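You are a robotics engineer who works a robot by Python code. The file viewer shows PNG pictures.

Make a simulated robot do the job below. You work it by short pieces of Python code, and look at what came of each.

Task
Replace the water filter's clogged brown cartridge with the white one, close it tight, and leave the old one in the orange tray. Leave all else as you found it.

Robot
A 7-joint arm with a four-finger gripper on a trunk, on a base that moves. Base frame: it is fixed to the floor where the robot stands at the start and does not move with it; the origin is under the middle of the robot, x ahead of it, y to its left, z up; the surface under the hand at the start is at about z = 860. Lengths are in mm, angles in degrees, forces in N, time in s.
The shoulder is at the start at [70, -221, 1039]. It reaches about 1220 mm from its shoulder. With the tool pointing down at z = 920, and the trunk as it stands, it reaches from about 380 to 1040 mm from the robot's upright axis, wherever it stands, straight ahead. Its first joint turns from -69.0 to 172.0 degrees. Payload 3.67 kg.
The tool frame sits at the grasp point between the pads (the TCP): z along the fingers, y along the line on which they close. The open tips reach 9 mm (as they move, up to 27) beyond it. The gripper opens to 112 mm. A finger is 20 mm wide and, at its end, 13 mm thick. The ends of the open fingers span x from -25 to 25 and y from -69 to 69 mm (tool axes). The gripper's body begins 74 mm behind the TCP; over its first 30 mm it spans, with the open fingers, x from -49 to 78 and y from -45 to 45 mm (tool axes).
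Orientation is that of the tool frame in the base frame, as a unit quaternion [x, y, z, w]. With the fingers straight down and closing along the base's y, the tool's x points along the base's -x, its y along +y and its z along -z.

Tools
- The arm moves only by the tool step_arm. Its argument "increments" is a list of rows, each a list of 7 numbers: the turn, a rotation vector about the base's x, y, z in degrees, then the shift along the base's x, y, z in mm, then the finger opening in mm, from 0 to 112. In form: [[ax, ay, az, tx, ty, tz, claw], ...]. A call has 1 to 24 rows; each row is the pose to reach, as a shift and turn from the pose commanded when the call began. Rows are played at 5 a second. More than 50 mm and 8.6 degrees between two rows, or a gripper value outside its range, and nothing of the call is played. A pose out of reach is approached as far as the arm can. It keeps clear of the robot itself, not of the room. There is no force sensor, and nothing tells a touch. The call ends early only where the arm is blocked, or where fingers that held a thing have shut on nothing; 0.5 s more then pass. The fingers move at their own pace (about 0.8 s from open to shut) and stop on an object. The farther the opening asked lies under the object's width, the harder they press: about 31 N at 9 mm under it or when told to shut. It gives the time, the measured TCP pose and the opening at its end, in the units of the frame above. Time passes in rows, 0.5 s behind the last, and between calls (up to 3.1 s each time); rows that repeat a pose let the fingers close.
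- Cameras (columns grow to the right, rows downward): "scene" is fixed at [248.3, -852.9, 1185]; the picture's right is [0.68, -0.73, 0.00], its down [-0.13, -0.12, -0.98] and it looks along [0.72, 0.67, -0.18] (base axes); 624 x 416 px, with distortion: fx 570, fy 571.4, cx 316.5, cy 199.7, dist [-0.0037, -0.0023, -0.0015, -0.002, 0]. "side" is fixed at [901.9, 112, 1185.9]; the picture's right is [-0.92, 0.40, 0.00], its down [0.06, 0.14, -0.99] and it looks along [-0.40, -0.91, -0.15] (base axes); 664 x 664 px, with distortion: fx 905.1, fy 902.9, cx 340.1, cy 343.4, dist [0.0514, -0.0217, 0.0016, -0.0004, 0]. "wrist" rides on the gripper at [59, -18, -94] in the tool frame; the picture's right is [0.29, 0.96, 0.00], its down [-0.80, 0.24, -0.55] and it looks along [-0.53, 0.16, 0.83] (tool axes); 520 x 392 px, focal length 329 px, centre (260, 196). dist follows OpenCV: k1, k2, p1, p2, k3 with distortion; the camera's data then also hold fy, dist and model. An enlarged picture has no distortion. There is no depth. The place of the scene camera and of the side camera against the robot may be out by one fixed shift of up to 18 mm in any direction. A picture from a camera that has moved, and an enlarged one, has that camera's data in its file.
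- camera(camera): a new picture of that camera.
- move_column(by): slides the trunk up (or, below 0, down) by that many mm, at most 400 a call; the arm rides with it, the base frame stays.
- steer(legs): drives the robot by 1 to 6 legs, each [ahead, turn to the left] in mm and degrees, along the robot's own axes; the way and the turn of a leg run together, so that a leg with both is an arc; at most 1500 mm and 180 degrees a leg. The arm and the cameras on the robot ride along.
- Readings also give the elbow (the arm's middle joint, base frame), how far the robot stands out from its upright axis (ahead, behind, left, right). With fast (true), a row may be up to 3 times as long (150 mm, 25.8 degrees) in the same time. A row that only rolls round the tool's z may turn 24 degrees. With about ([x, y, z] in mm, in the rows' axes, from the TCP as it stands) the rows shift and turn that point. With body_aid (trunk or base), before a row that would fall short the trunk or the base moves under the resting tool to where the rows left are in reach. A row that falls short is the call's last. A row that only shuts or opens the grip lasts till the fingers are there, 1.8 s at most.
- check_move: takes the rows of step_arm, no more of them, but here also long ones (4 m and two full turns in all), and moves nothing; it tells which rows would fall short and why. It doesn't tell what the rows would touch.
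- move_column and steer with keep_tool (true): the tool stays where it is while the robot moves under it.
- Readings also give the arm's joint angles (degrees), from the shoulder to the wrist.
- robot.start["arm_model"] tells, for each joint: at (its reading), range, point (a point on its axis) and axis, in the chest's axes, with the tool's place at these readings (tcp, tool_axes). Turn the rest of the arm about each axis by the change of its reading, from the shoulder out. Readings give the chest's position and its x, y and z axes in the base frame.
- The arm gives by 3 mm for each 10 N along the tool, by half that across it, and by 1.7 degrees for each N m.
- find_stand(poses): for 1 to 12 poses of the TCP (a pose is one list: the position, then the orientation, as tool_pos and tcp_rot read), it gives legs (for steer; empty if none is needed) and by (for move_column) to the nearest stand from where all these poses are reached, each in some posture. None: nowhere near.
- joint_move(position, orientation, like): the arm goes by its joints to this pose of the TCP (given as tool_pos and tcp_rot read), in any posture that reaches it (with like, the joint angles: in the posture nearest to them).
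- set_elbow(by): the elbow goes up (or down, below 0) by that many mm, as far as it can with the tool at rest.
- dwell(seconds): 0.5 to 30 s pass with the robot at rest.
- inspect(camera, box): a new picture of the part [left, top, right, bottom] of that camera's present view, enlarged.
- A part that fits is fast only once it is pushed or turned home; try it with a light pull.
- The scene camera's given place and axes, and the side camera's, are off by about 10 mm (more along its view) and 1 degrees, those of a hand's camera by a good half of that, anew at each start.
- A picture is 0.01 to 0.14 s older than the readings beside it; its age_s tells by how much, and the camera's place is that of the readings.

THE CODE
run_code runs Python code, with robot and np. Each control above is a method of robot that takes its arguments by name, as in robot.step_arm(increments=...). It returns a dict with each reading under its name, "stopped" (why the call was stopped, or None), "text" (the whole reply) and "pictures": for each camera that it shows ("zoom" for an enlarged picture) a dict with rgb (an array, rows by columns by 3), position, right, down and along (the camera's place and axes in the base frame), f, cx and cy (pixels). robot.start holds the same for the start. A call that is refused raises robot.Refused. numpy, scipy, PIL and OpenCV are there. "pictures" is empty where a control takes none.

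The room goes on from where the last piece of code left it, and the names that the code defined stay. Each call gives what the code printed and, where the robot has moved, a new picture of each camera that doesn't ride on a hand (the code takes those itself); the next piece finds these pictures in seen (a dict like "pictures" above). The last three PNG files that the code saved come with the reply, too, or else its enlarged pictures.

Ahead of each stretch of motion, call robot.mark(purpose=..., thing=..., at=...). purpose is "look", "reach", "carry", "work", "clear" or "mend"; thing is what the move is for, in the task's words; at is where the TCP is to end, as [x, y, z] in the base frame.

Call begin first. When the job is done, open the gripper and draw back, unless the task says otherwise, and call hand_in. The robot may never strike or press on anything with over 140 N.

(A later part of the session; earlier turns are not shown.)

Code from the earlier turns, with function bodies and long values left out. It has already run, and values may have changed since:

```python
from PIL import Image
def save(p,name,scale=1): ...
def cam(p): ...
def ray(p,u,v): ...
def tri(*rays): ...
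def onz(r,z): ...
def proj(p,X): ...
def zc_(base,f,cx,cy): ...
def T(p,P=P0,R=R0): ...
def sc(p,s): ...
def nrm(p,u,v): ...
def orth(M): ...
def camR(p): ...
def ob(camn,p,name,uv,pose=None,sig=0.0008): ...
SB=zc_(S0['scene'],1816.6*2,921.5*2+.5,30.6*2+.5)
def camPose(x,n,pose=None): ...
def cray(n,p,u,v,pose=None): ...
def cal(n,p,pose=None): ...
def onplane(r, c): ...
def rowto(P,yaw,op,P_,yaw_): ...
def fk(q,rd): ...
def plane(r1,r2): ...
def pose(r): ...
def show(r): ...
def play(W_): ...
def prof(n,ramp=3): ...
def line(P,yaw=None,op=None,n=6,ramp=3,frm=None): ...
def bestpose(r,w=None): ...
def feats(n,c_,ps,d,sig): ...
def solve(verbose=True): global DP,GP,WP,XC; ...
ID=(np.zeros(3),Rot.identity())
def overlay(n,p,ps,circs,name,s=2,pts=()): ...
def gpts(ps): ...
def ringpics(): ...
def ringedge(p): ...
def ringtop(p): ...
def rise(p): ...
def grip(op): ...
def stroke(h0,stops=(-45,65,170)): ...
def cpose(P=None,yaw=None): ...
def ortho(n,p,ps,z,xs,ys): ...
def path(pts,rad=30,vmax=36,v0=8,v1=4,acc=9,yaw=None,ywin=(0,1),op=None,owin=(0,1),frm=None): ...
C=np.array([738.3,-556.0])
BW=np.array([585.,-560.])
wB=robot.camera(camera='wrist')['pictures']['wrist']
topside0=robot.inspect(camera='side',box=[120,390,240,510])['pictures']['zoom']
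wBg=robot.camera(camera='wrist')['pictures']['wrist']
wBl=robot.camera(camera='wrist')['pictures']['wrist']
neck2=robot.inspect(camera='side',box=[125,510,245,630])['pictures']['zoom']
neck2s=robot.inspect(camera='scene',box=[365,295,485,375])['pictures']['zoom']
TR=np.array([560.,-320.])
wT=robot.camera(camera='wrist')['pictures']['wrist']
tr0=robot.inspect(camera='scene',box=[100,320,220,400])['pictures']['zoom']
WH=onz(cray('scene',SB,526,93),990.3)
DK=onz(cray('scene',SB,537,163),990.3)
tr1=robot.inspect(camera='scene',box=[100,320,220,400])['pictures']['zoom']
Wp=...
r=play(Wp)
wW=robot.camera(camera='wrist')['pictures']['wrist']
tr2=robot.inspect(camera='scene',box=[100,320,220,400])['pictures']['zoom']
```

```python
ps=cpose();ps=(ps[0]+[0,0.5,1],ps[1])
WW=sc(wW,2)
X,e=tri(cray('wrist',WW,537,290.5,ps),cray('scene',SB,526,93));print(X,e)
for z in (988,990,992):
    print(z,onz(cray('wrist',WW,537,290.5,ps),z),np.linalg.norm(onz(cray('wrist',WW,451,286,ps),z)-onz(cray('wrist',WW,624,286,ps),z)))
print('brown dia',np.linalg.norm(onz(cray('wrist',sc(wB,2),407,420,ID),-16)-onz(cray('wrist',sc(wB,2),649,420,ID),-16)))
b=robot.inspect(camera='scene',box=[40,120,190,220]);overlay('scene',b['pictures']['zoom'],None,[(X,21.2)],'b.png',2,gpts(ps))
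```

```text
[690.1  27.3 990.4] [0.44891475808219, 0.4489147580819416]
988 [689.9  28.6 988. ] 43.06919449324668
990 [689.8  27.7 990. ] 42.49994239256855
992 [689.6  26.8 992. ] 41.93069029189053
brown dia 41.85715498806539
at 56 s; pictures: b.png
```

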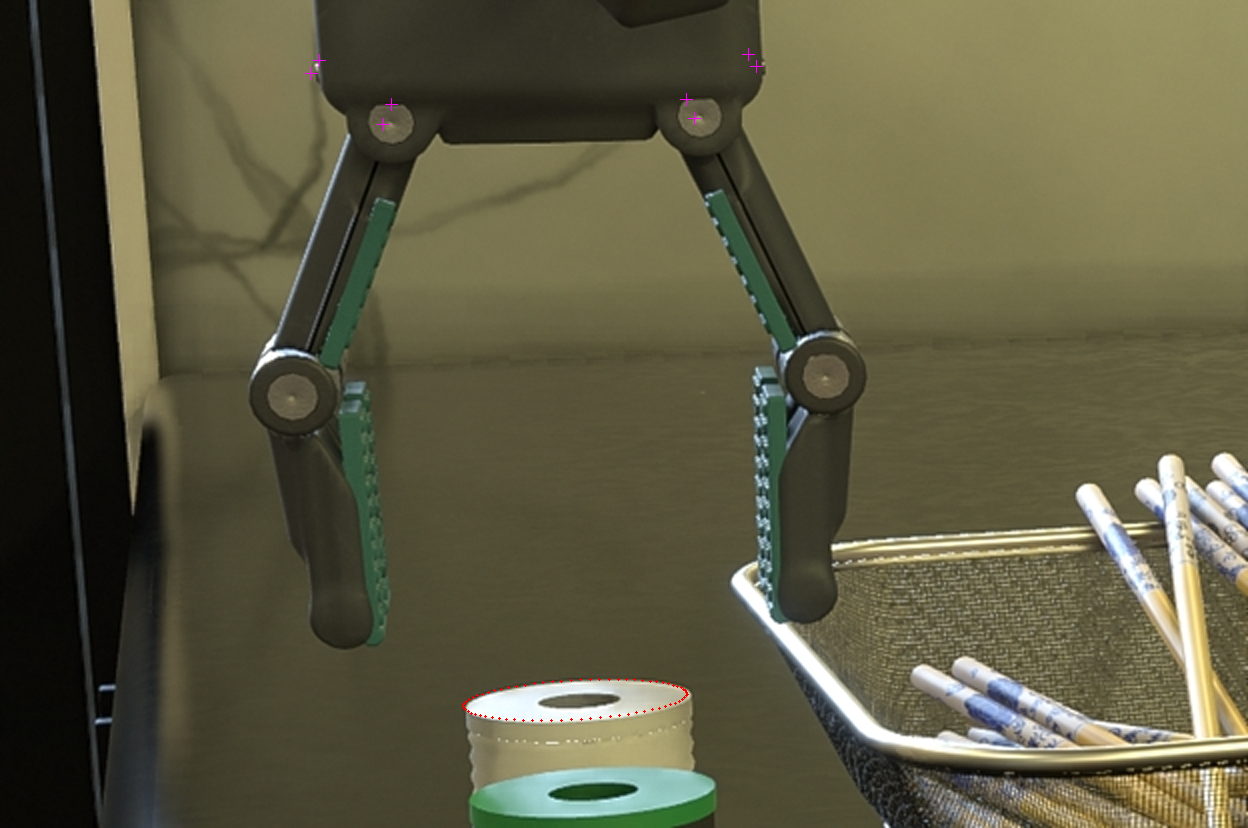

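```python
G=np.array([689.8,27.0])
robot.mark(purpose='reach',thing="white cartridge",at=[*G,973.4])
Wp=path([[*G,973.4]],v0=8,v1=4,acc=8,op=60)
Wp.append(np.r_[Wp[-1][:4],28])
r=play(Wp)
wWg=robot.camera(camera='wrist')['pictures']['wrist']
if 38<r['opening']<45 and not r['stopped']:
    robot.mark(purpose='carry',thing="white cartridge to the water filter",at=[*C,999])
    Wp=path([[*G,1010],[752,-50,1045],[*C,1056],[*C,1034]],rad=[(24,30),(55,80),(50,18)],vmax=46,v0=6,v1=5,acc=9)
    print(np.array(Wp))
    r=play(Wp)
wWl=robot.camera(camera='wrist')['pictures']['wrist']
Image.fromarray(np.hstack([wWg['rgb'],wWl['rgb']]).astype(np.uint8)).resize((1560,588)).save('a.png')
neck3=robot.inspect(camera='side',box=[125,510,245,630])['pictures']['zoom'];save(neck3,'b.png',1.5)
neck3s=robot.inspect(camera='scene',box=[365,295,485,375])['pictures']['zoom'];save(neck3s,'c.png',1.5)
```

```text
t 58.7 pos [690.   27.8 975.5] cmd [689.8  27.  973.4] yaw 63.0 roterr [-0.12, 0.2, 0.18] open 40.9 q [153.0, -9.0, 20.6, 102.0, -2.3, -49.8, -39.3] chest [-0.5, -0.2, 1039.0] stopped None
[[ 689.8   27.   979.4   63.    28. ]
 [ 690.4   26.2  994.2   63.    28. ]
 [ 698.9   15.7 1013.2   63.    28. ]
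 [ 718.    -7.9 1025.8   63.    28. ]
 [ 737.9  -42.6 1037.4   63.    28. ]
 [ 748.1  -86.5 1044.3   63.    28. ]
 [ 749.8 -132.2 1046.8   63.    28. ]
 [ 748.5 -178.  1047.8   63.    28. ]
 [ 747.3 -223.8 1048.8   63.    28. ]
 [ 746.1 -269.6 1049.8   63.    28. ]
 [ 744.8 -315.4 1050.8   63.    28. ]
 [ 743.6 -361.2 1051.8   63.    28. ]
 [ 742.3 -407.  1052.8   63.    28. ]
 [ 741.1 -452.9 1053.8   63.    28. ]
 [ 740.  -493.7 1054.6   63.    28. ]
 [ 739.1 -525.5 1054.5   63.    28. ]
 [ 738.5 -547.7 1049.4   63.    28. ]
 [ 738.3 -555.9 1039.    63.    28. ]
 [ 738.3 -556.  1034.    63.    28. ]]
t 63.6 pos [ 738.5 -554.1 1036.3] cmd [ 738.3 -556.  1034. ] yaw 63.0 roterr [-0.12, 0.2, 0.18] open 40.9 q [154.3, 27.1, -8.2, 86.6, -22.7, -64.0, -73.0] chest [-0.2, -0.7, 1038.8] stopped None
at 64 s; pictures: scene, side, a.png, b.png, c.png
```

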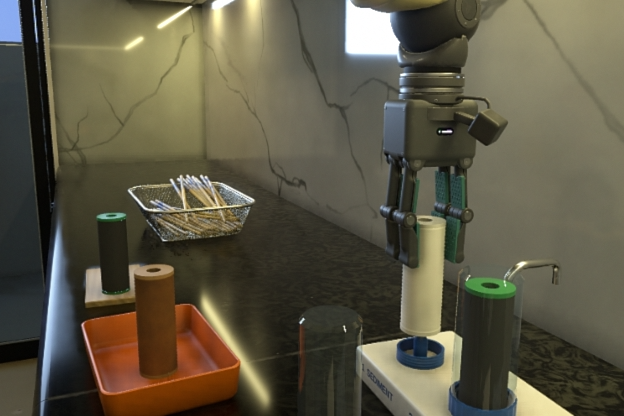

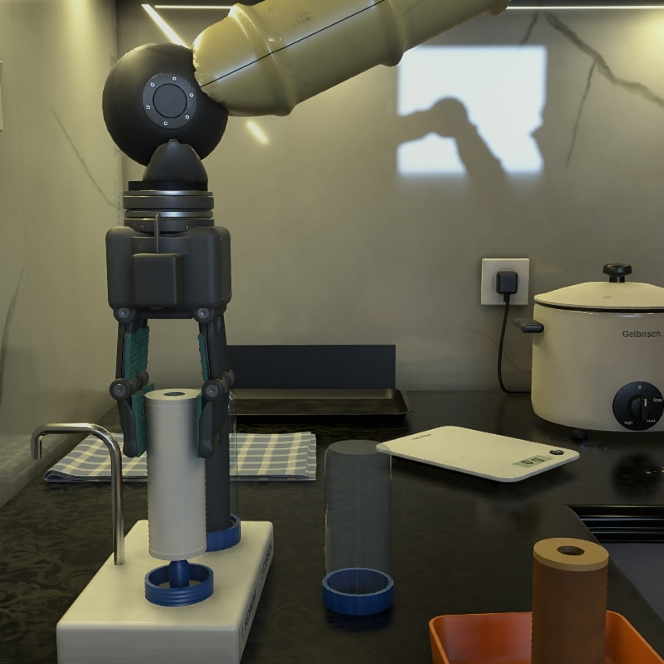

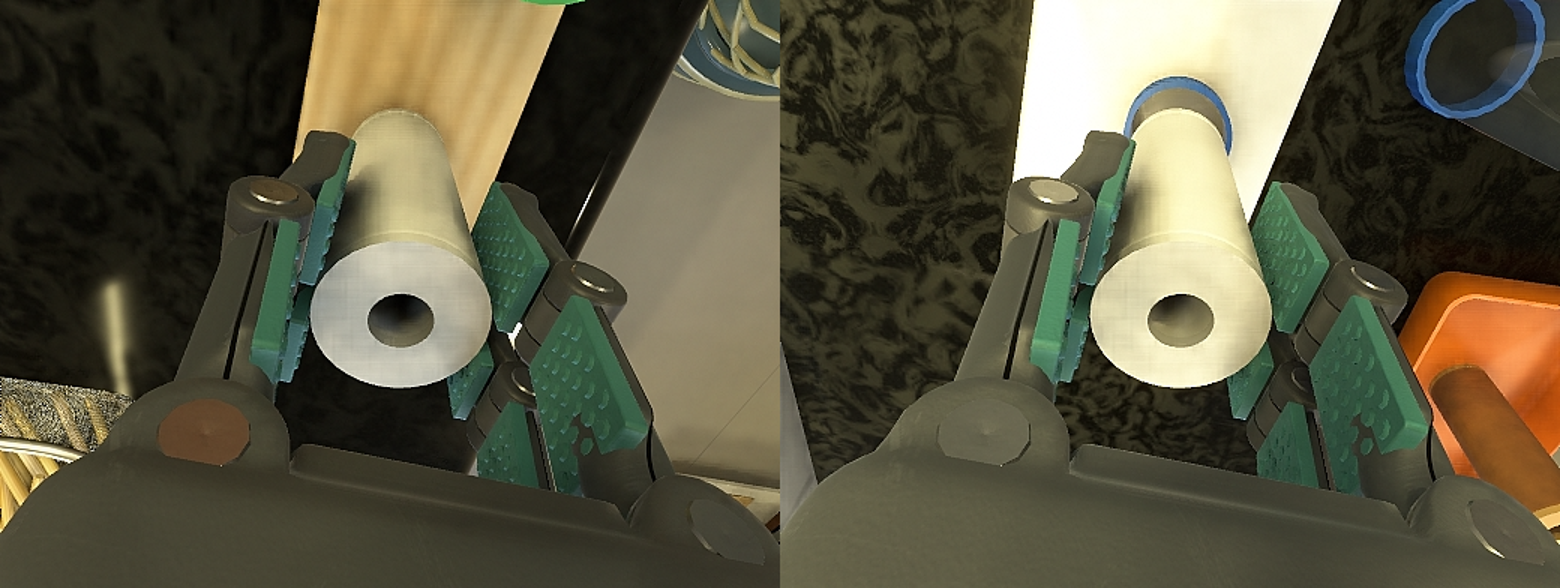

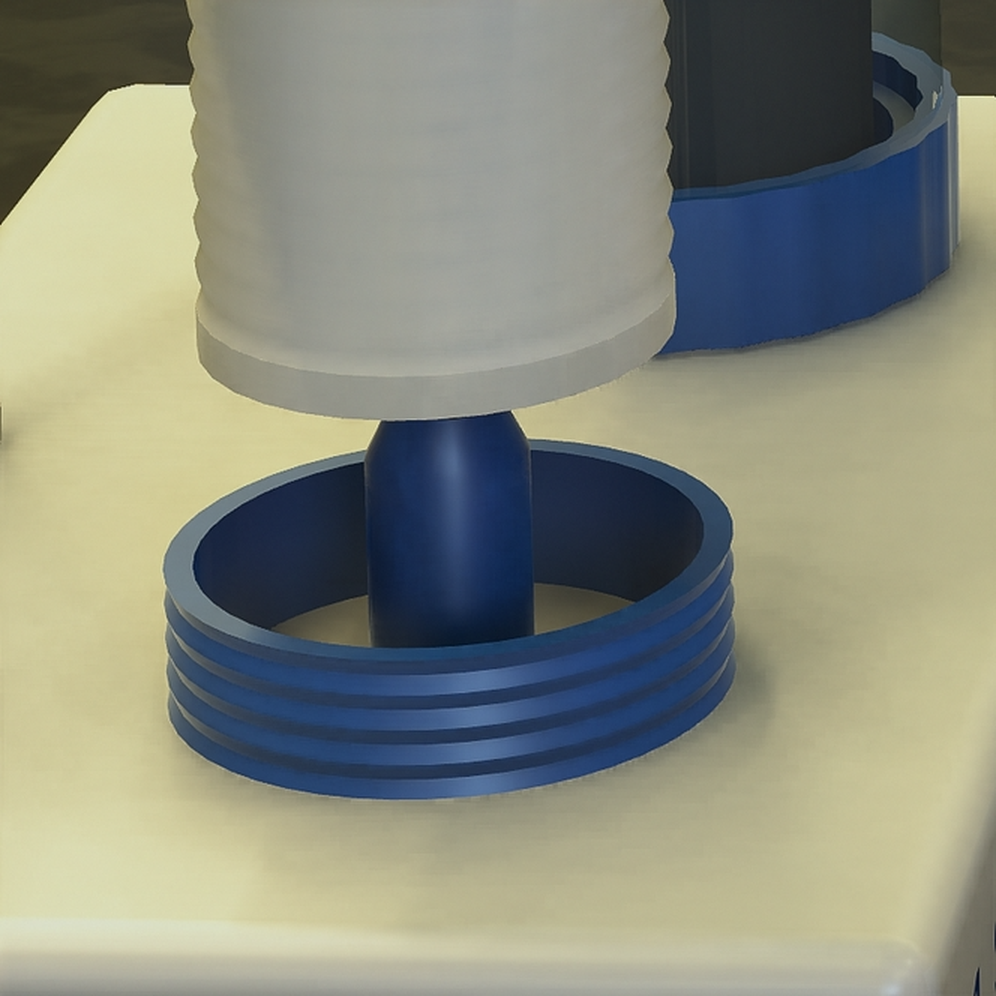

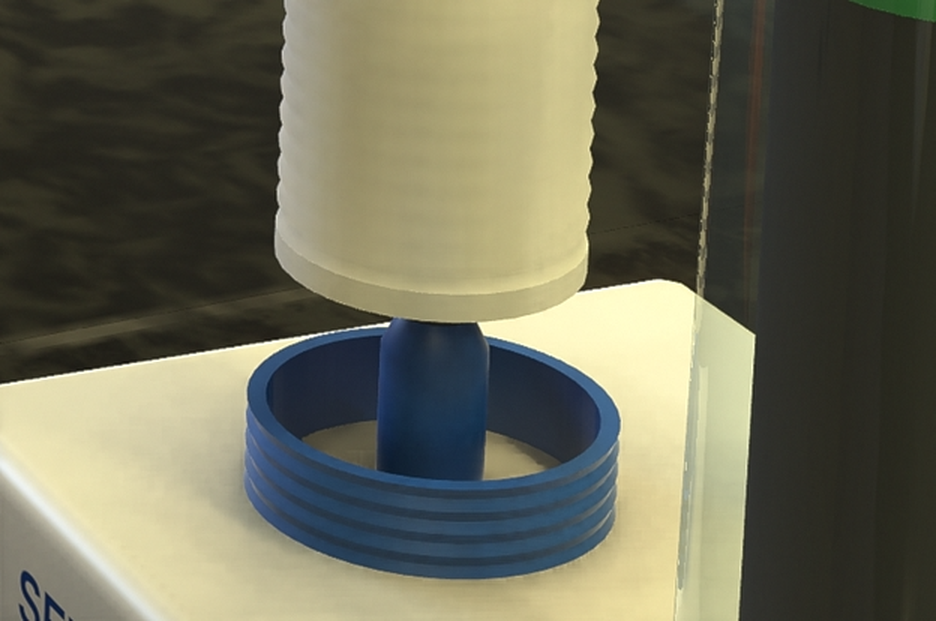

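```python
N=sc(neck3,1.5);Ns=sc(neck3s,1.5)
np.set_printoptions(precision=2,suppress=True)
PEG=tri(cray('side',N,445,399),cray('scene',Ns,436,311))[0]
NK=tri(cray('side',N,448.5,547),cray('scene',Ns,434,406))[0]
BT=tri(cray('side',N,437,329),cray('scene',Ns,430.5,259))[0]
print(PEG,NK,BT,PEG-BT)
np.set_printoptions(precision=1,suppress=True)
```

```text
[ 737.88 -554.98  923.69] [ 737.95 -555.22  909.54] [ 738.65 -553.44  930.84] [-0.77 -1.54 -7.15]
at 64 s; pictures: none, as the robot has not moved
```

```python
C2=C+[-0.7,-1.4]
robot.mark(purpose='work',thing="seat the white cartridge on the filter's peg",at=[*C2,996])
Wp=[np.r_[C2,z,63,28] for z in (1030,1025,1019,1012,1006,1001,998,996)]
r=play(Wp)
wWs=robot.camera(camera='wrist')['pictures']['wrist']
Image.fromarray(np.hstack([wWl['rgb'],wWs['rgb']]).astype(np.uint8)).resize((1560,588)).save('a.png')
def tops():
    a=robot.inspect(camera='side',box=[120,390,240,510])['pictures']['zoom'];b=robot.inspect(camera='scene',box=[375,225,479,295])['pictures']['zoom']
    Image.fromarray(np.hstack([topside0['rgb'],a['rgb']]).astype(np.uint8)).save('b.png');return a,b
ts1,tc1=tops()
save(robot.inspect(camera='side',box=[125,510,245,630])['pictures']['zoom'],'c.png',1.5)
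```

```text
t 65.4 pos [ 738.5 -556.2 1000.7] cmd [ 737.6 -557.4  996. ] yaw 63.0 roterr [-0.1, -0.06, 0.18] open 40.9 q [152.7, 27.8, -8.5, 88.4, -23.3, -60.4, -72.6] chest [-0.7, -0.4, 1039.0] stopped None
at 65 s; pictures: scene, side, a.png, b.png, c.png
```

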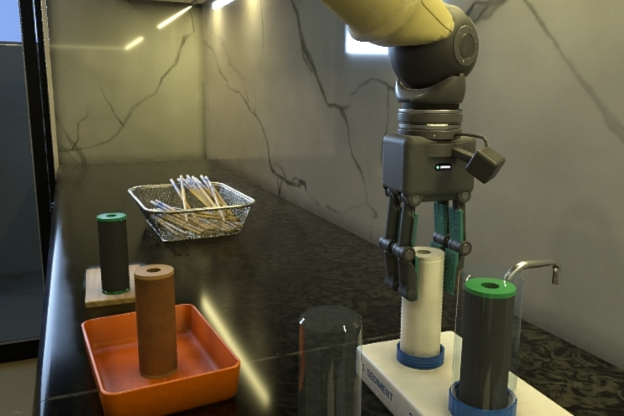

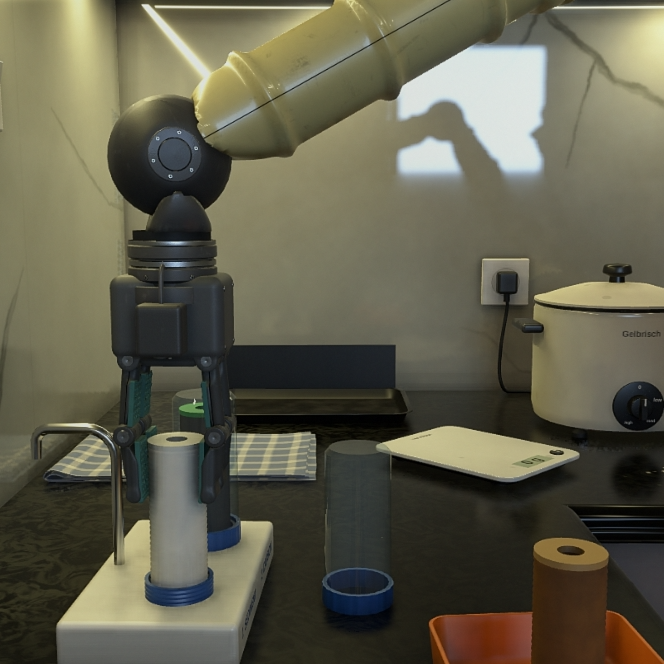

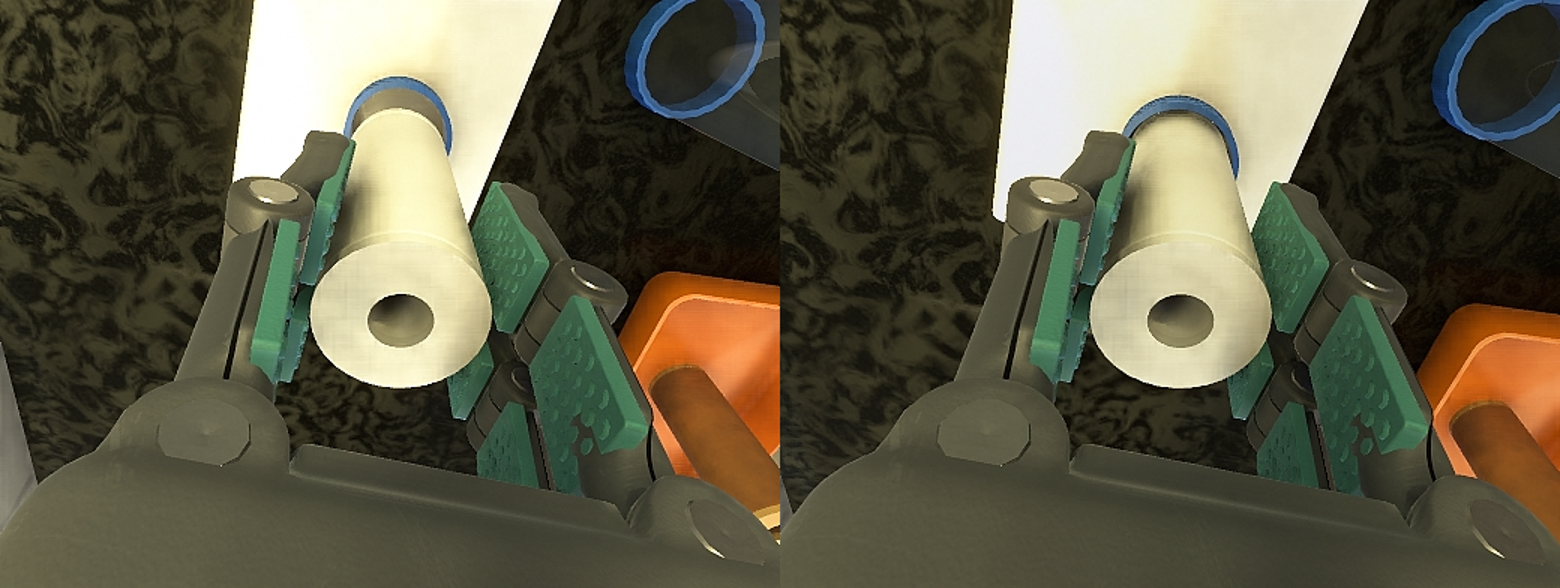

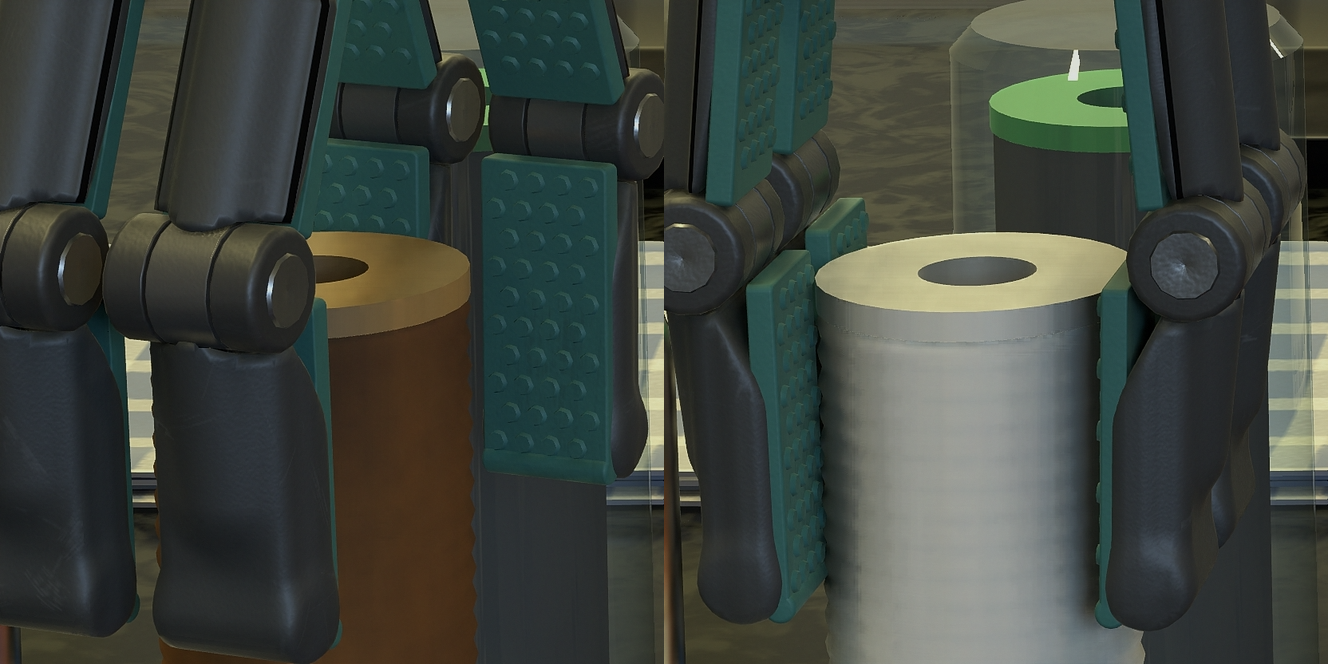

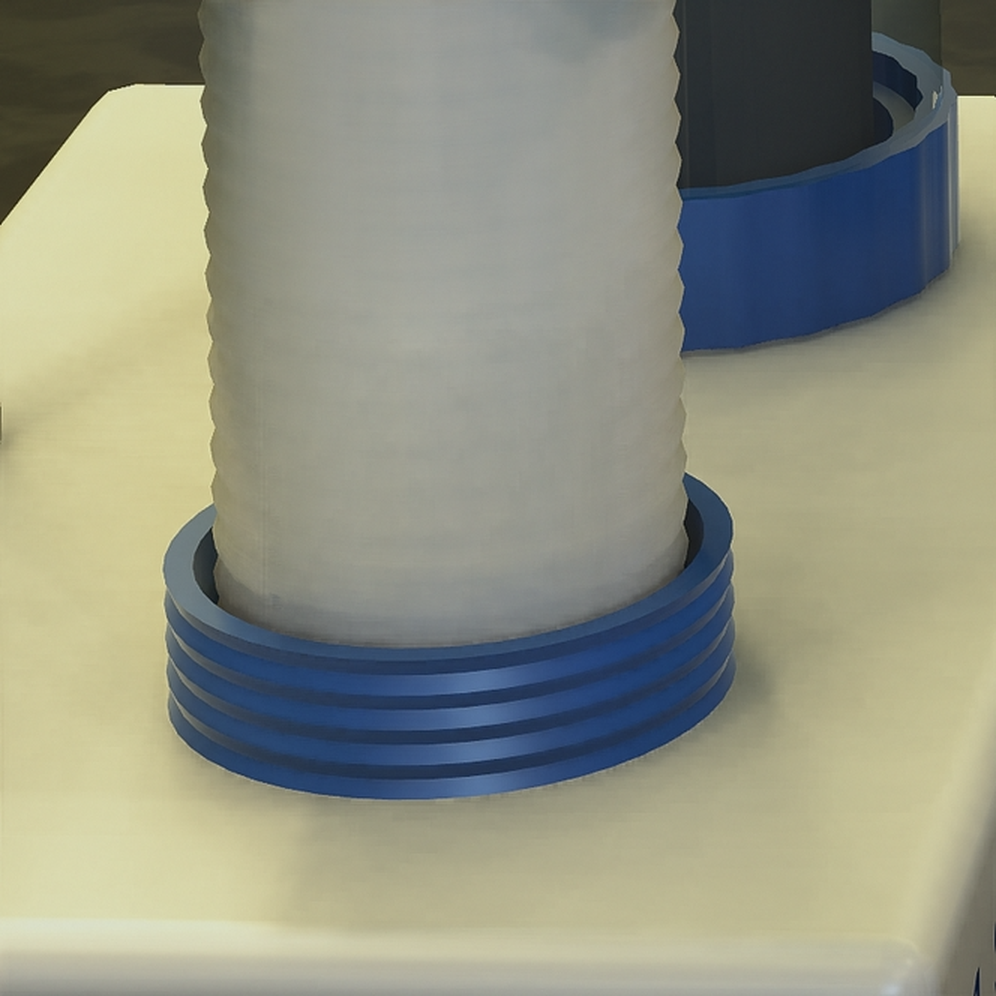

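```python
print(robot.check_move(increments=[[0,0,0,0,0,70,72],[0,0,57,-152.6,-2.6,70,72],[0,0,57,-152.6,-2.6,-25,72],[0,0,80,-152.6,-2.6,160,72],[0,0,105,0,0,160,72],[0,0,105,0,0,20,72]])['text'])
robot.mark(purpose='clear',thing="white cartridge",at=[*C2,999])
r=play(grip(72))
robot.mark(purpose='reach',thing="water filter's bowl",at=[*BW,971])
Wp=path([[*C2,1068],[*BW,1068],[*BW,971]],rad=[(22,45),(50,42)],vmax=36,v0=10,v1=5,acc=9,yaw=120,ywin=(.2,.9))
print(np.array(Wp))
r=play(Wp)
wb_=robot.camera(camera='wrist')['pictures']['wrist'];save(wb_,'a.png',2)
ts2,tc2=tops()
```

```text
every row is in reach
t 66.2 pos [ 736.5 -554.9  997.6] cmd [ 737.6 -557.4  996. ] yaw 63.0 roterr [-0.1, -0.06, 0.18] open 71.6 q [152.6, 27.8, -8.5, 88.7, -23.4, -60.0, -72.5] chest [-0.4, -0.5, 1038.8] stopped None
[[ 737.6 -557.4 1005.4   63.    72. ]
 [ 737.6 -557.4 1023.3   63.    72. ]
 [ 737.2 -557.4 1049.7   67.1   72. ]
 [ 710.6 -557.9 1066.9   73.9   72. ]
 [ 676.7 -558.4 1068.    80.6   72. ]
 [ 642.8 -559.  1068.    87.4   72. ]
 [ 609.3 -559.6 1064.1   94.2   72. ]
 [ 586.9 -560.  1040.5  101.    72. ]
 [ 585.  -560.  1010.6  107.8   72. ]
 [ 585.  -560.   988.9  114.6   72. ]
 [ 585.  -560.   975.7  120.    72. ]
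 [ 585.  -560.   971.   120.    72. ]]
t 69.2 pos [ 584.8 -558.   970.5] cmd [ 585. -560.  971.] yaw 120.0 roterr [0.41, 0.03, -0.0] open 71.6 q [167.4, 28.0, -20.4, 110.0, -27.0, -50.5, -129.9] chest [-0.6, 0.1, 1038.3] stopped None
at 69 s; pictures: scene, side, a.png, b.png
```

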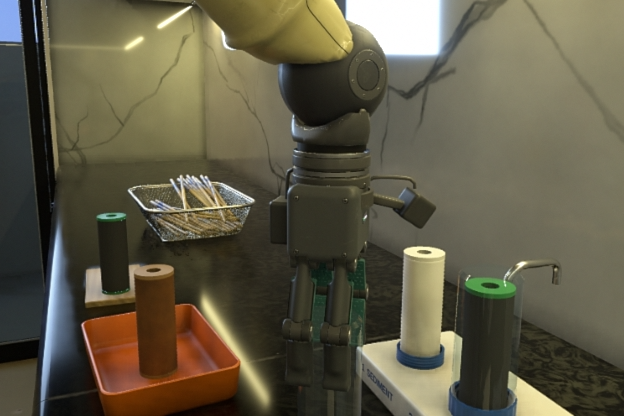

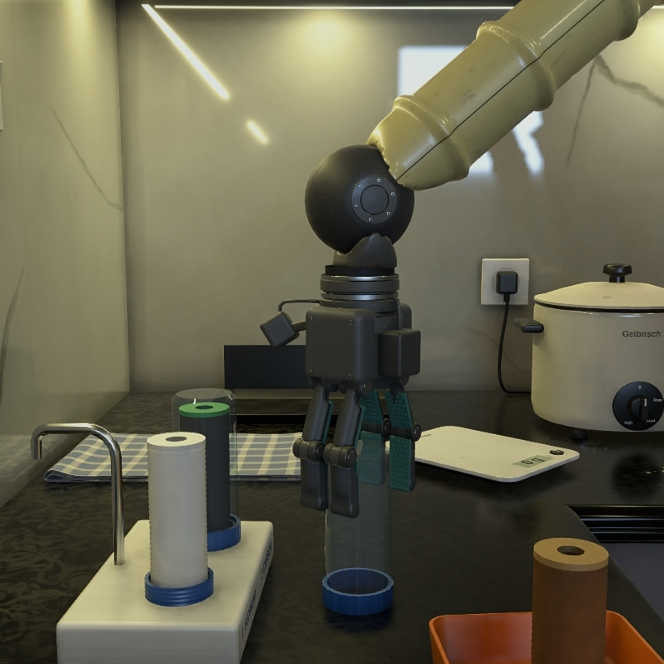

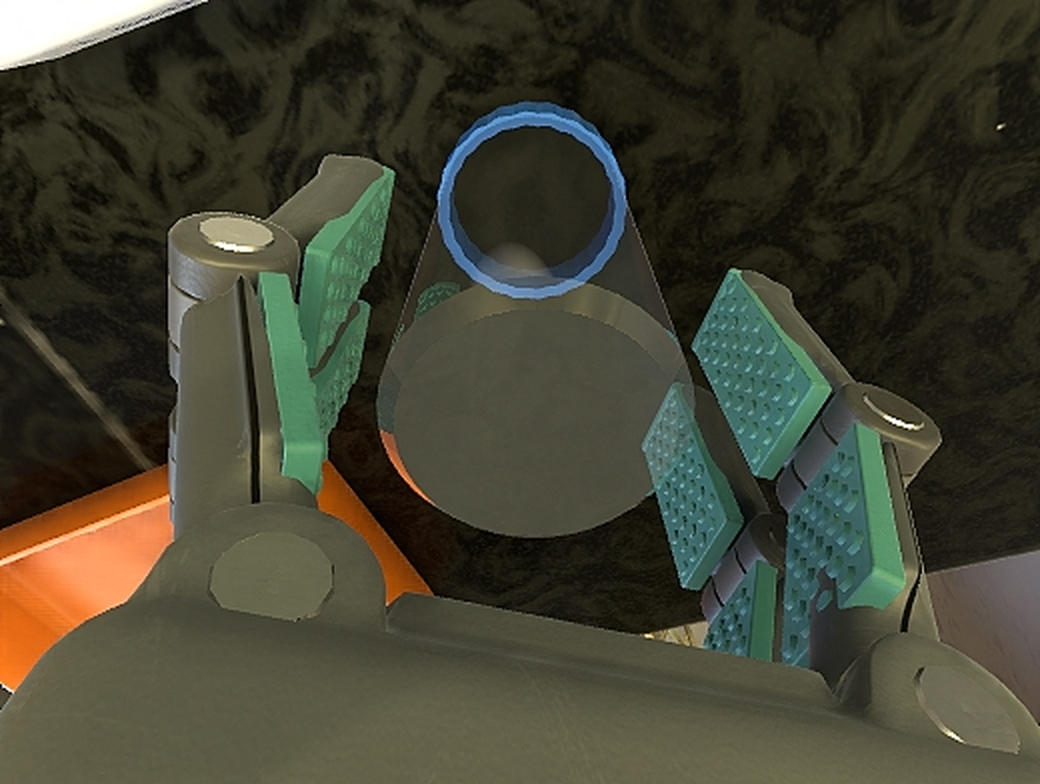

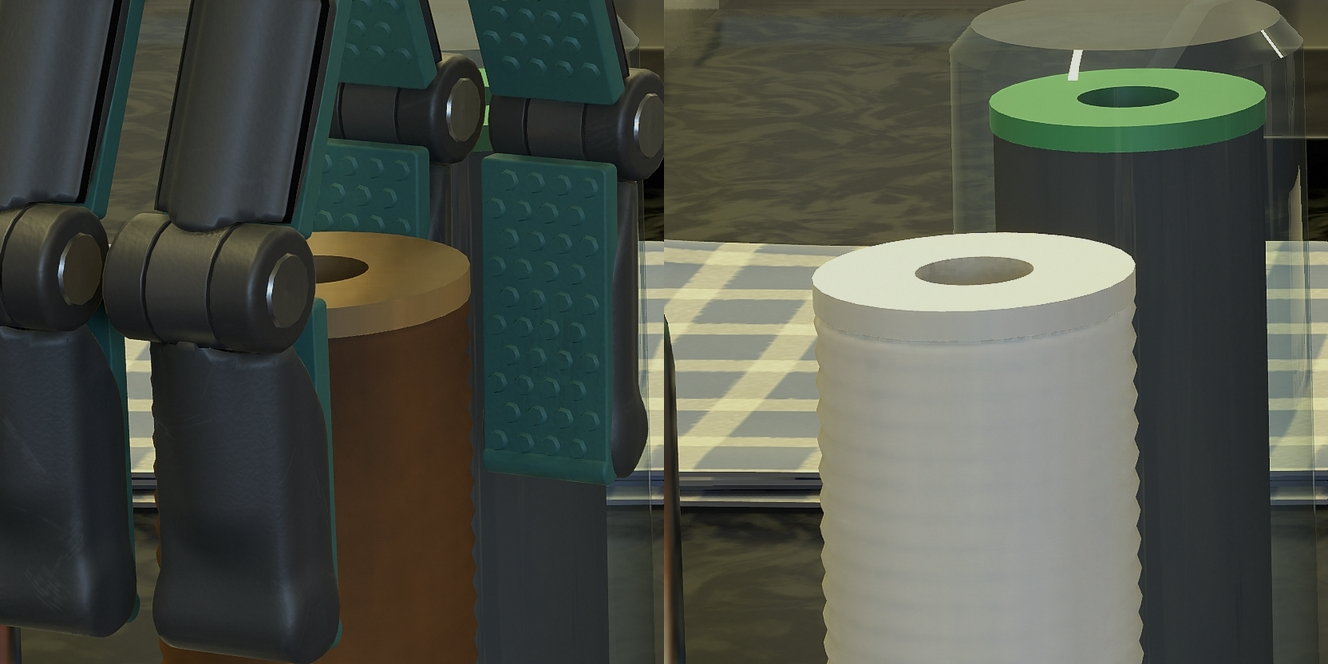

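```python
robot.mark(purpose='carry',thing="water filter's bowl, back over the white cartridge",at=[*C,1018])
r=play(grip(40))
if 50<r['opening']<57:
    Wp=path([[*BW,1160],[*C,1160],[*C,1138]],rad=[(70,70),(35,20)],vmax=38,v0=6,v1=5,acc=9,yaw=168,ywin=(.15,.9))
    r=play(Wp)
wb2=robot.camera(camera='wrist')['pictures']['wrist'];save(wb2,'a.png',2)
ts3=robot.inspect(camera='side',box=[115,360,235,480])['pictures']['zoom'];tc3=robot.inspect(camera='scene',box=[365,195,485,275])['pictures']['zoom']
c=NK
overlay('side',ts3,None,[([c[0],c[1],1043],29.3),([c[0],c[1],1016],21.2)],'b.png',1.5)
overlay('scene',tc3,None,[([c[0],c[1],1043],29.3),([c[0],c[1],1016],21.2)],'c.png',1.5)
```

```text
t 69.9 pos [ 583.7 -557.7  972. ] cmd [ 585. -560.  971.] yaw 120.0 roterr [0.31, 0.08, -0.0] open 54.6 q [167.5, 28.1, -20.4, 109.9, -27.0, -50.7, -130.0] chest [-0.8, 0.4, 1038.3] stopped None
t 72.9 pos [ 738.2 -553.9 1140.1] cmd [ 738.3 -556.  1138. ] yaw 168.0 roterr [0.04, 0.34, 0.18] open 54.6 q [158.3, 33.7, 3.1, 80.0, -33.1, -78.6, -171.2] chest [-0.6, 0.1, 1038.1] stopped None
at 73 s; pictures: scene, side, a.png, b.png, c.png
```

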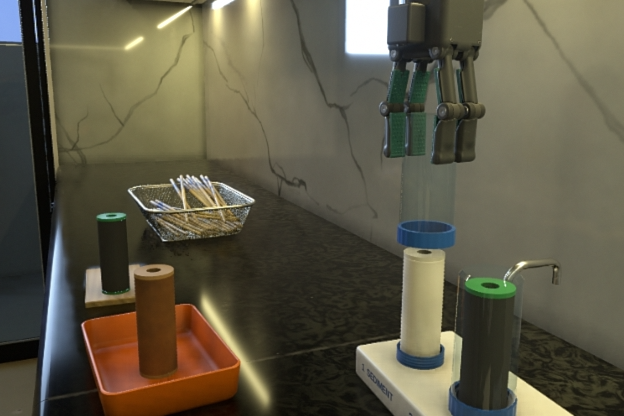

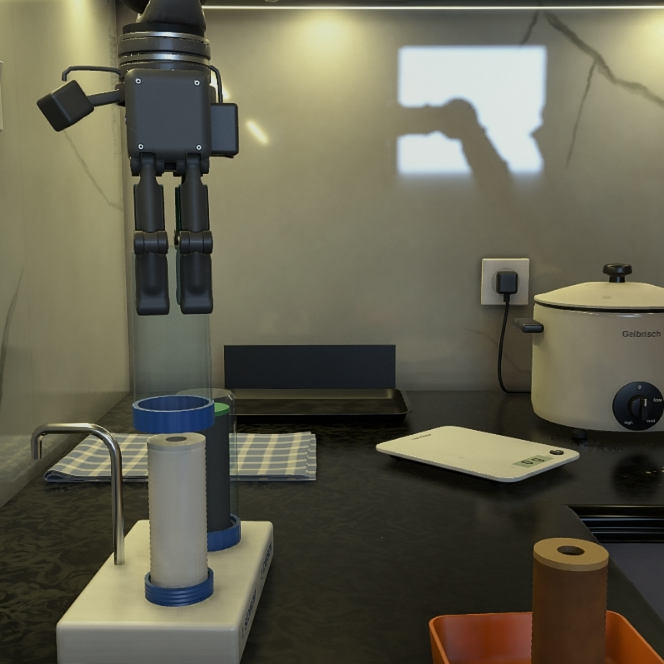

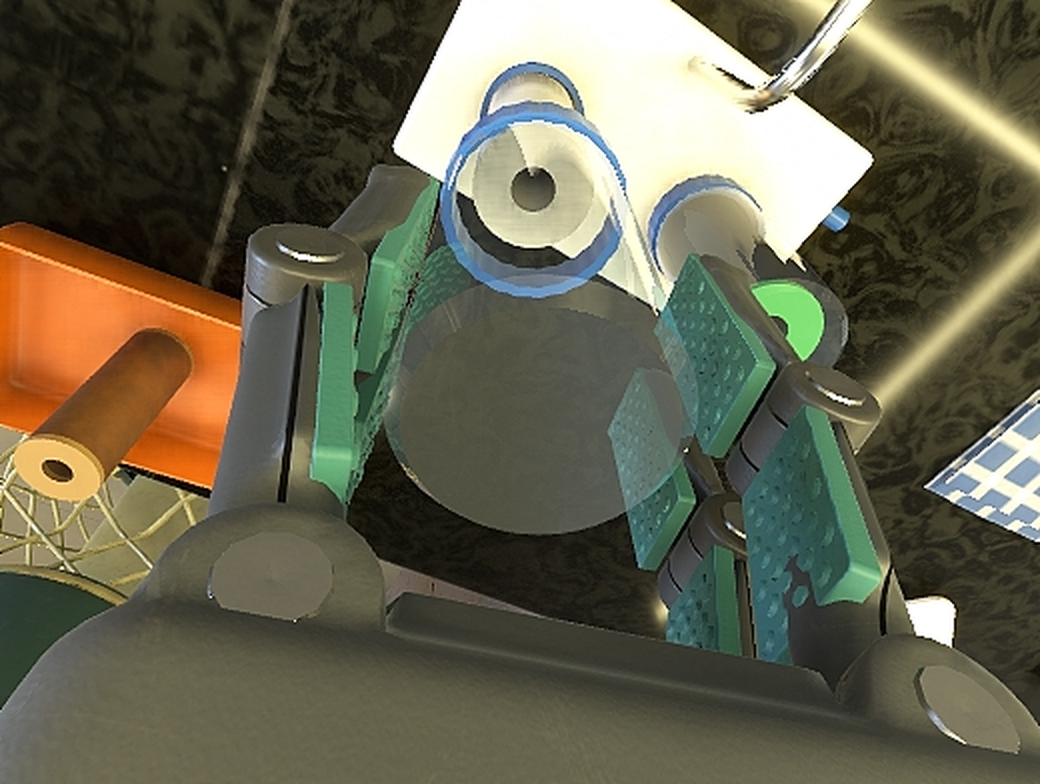

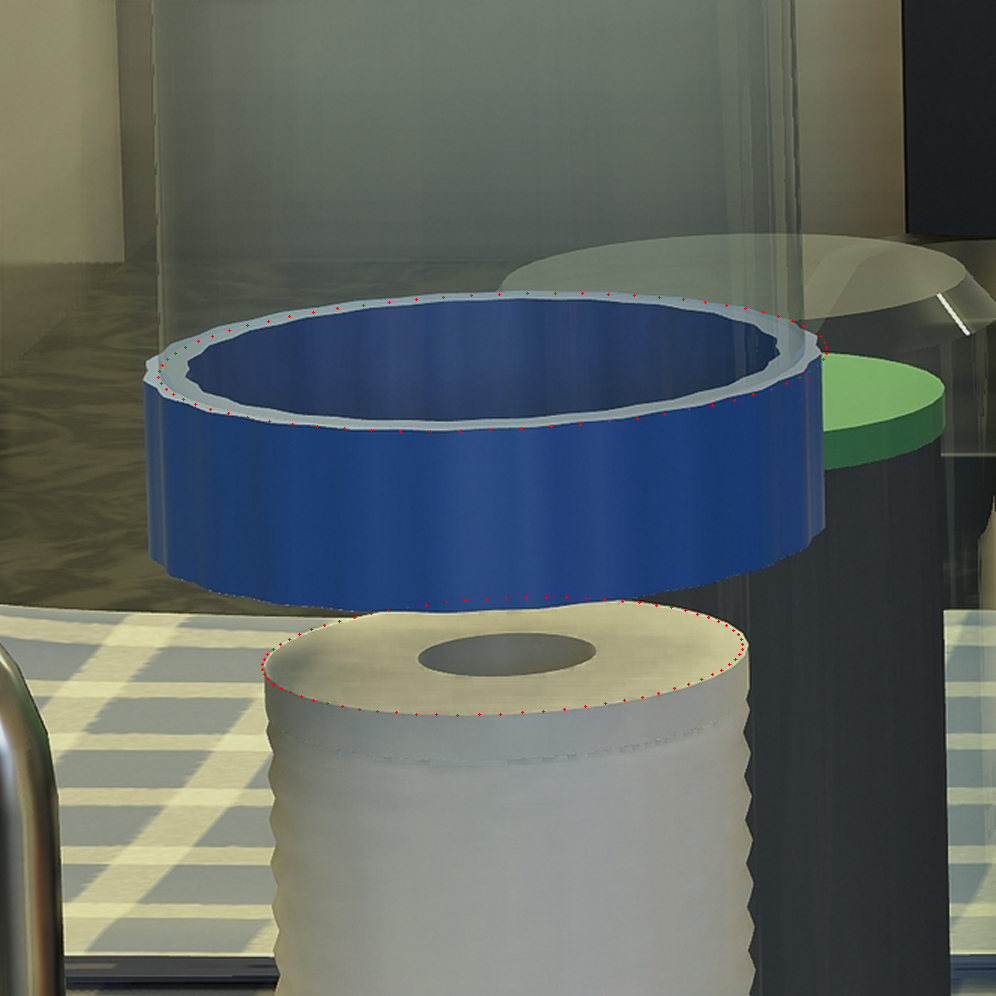

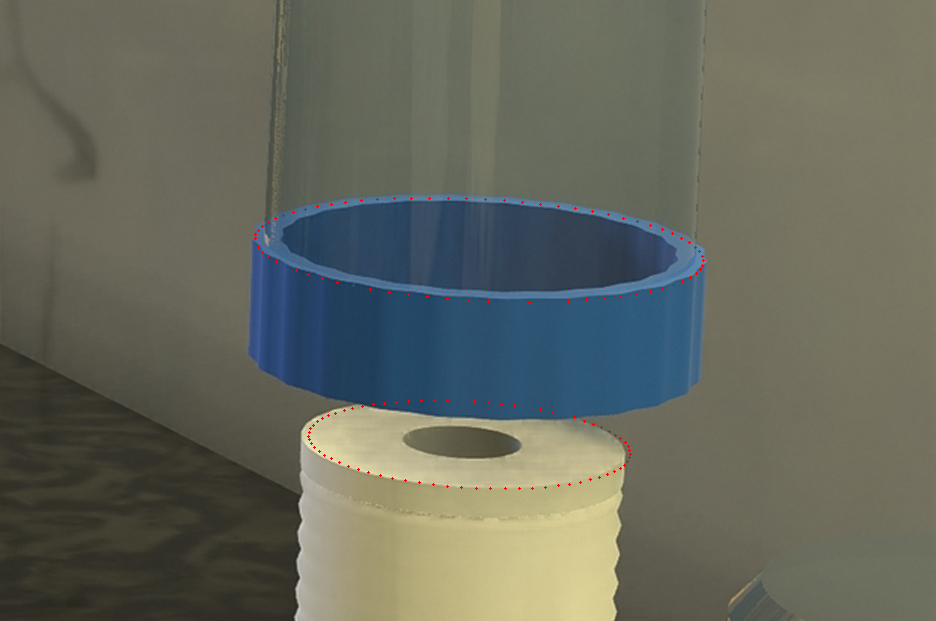

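```python
C3=C+[-1.0,-0.8]
r=play(path([[*C3,1130],[*C3,1025]],rad=3,vmax=22,v0=5,v1=4,acc=5))
rs=robot.inspect(camera='side',box=[125,510,245,630])['pictures']['zoom'];rc=robot.inspect(camera='scene',box=[375,310,479,380])['pictures']['zoom']
print(rise(rs));h=rise(rs)
overlay('side',rs,None,[([c[0],c[1],913.6+h],29.6),([c[0],c[1],896.6],25.4)],'b.png',1.5)
overlay('scene',rc,None,[([c[0],c[1],913.6+h],29.6),([c[0],c[1],896.6],25.4)],'c.png',1.5)
```

```text
t 75.0 pos [ 736.9 -555.3 1025.7] cmd [ 737.3 -556.8 1025. ] yaw 168.0 roterr [0.04, 0.34, 0.18] open 54.6 q [152.9, 45.9, 13.5, 87.2, -48.9, -75.0, -160.6] chest [-0.4, 0.1, 1038.4] stopped None
17.39345816076452
at 75 s; pictures: scene, side, b.png, c.png
```

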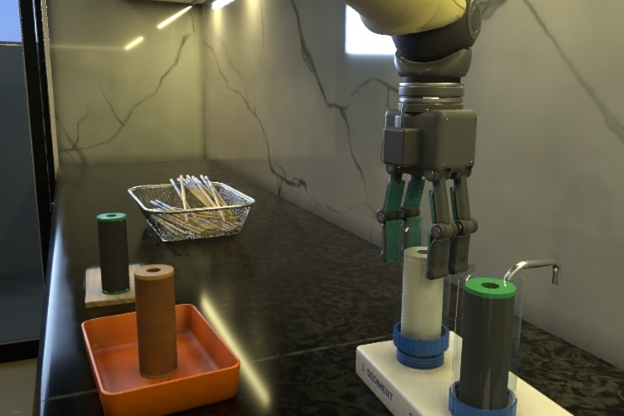

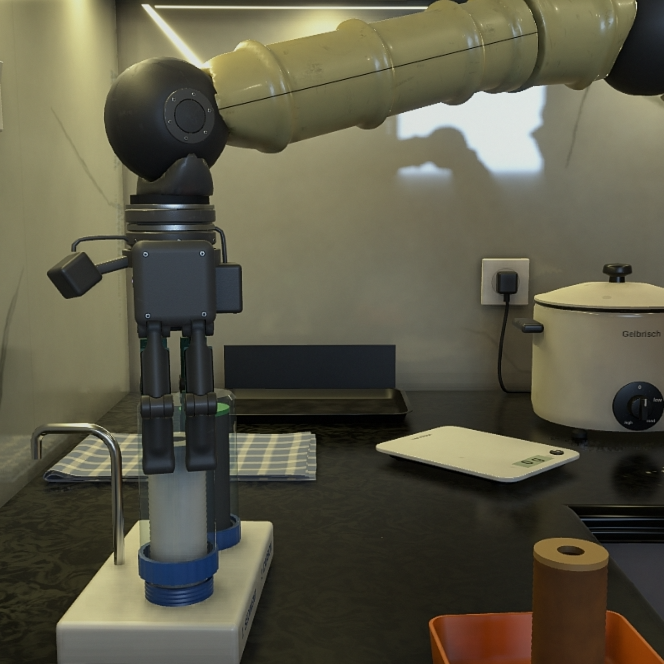

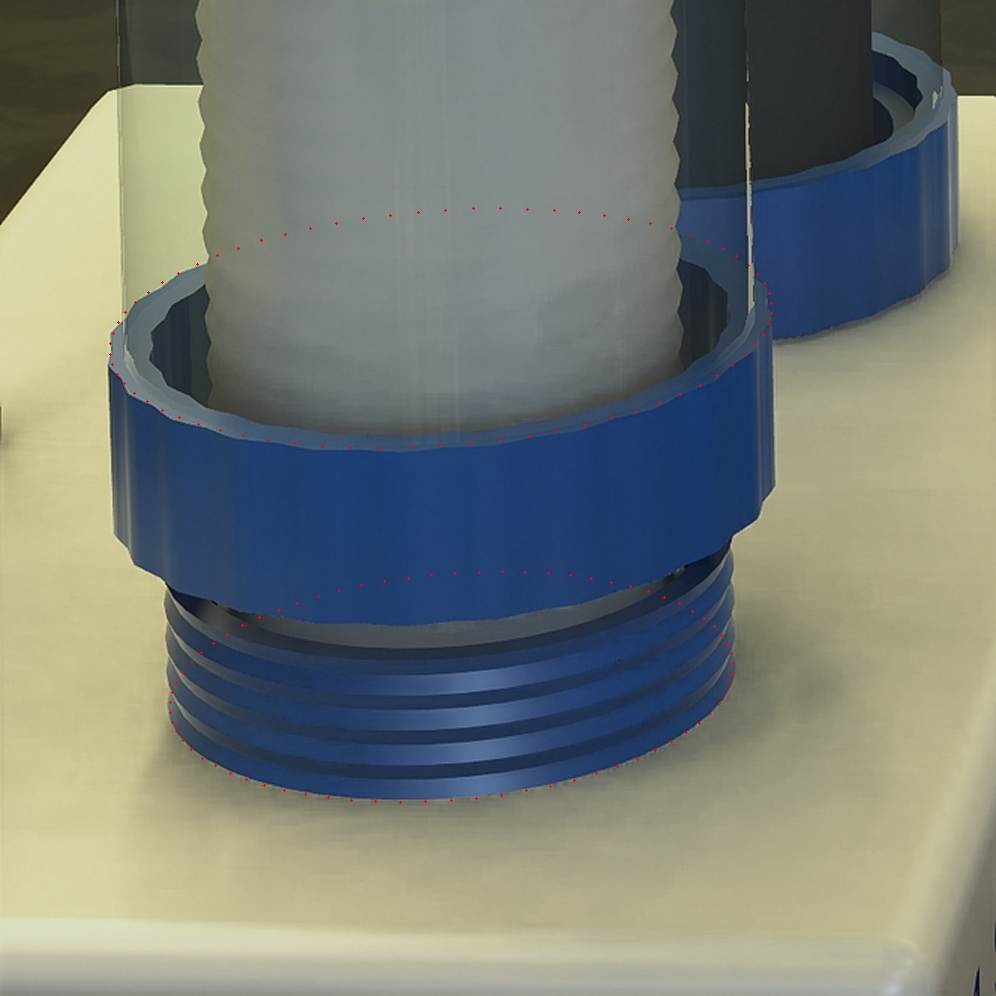

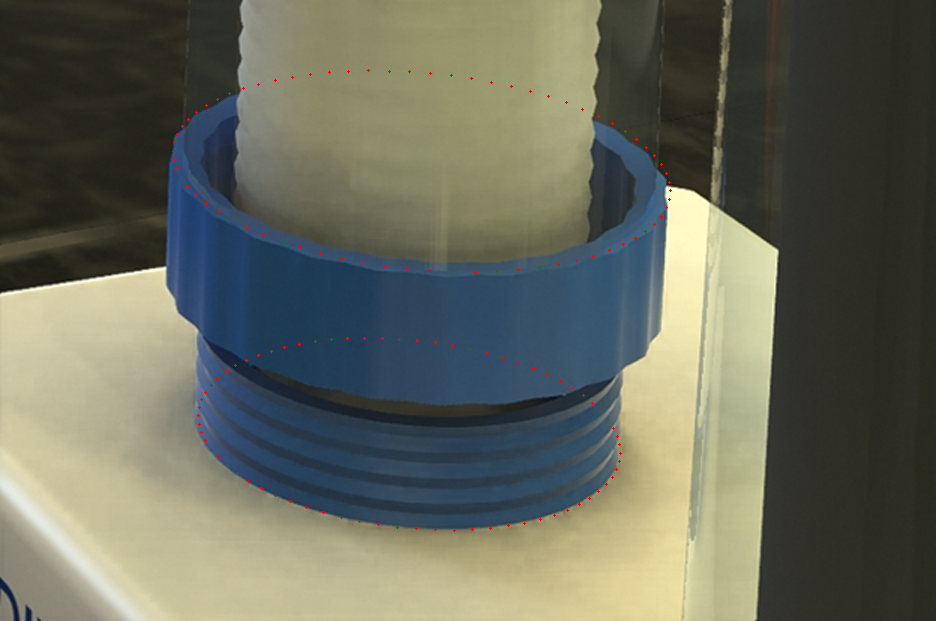

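```python
robot.mark(purpose='work',thing="screw the water filter's bowl shut",at=[*C,1011])
C3=C3+[0.1,-0.2]
r=play([np.r_[C3,z,168,40] for z in (1022,1019,1016.5,1014.2)])
rg,w=ringpics();h1=rise(rg);print('rise',h1)
if h1<10.5 and not r['stopped']:
    r=play(line([738.0,-556.4,1013.2],48,n=7,ramp=3))
    rg,w=ringpics();h2=rise(rg);print('rise',h2)
```

```text
t 76.0 pos [ 736.9 -553.8 1018.9] cmd [ 737.4 -557.  1014.2] yaw 168.0 roterr [0.04, 0.34, 0.18] open 54.6 q [152.5, 46.0, 13.3, 87.5, -49.1, -74.3, -160.5] chest [-0.9, 0.3, 1038.5] stopped None
rise 8.795555547204785
t 77.9 pos [ 739.7 -554.5 1017.4] cmd [ 738.  -556.4 1013.2] yaw 48.0 roterr [0.33, -0.73, 0.26] open 54.6 q [153.6, 26.8, -9.4, 87.8, -21.3, -61.0, -59.1] chest [-0.3, 0.2, 1038.1] stopped None
rise 7.79899774889652
at 78 s; pictures: scene, side, a.png, b.png
```

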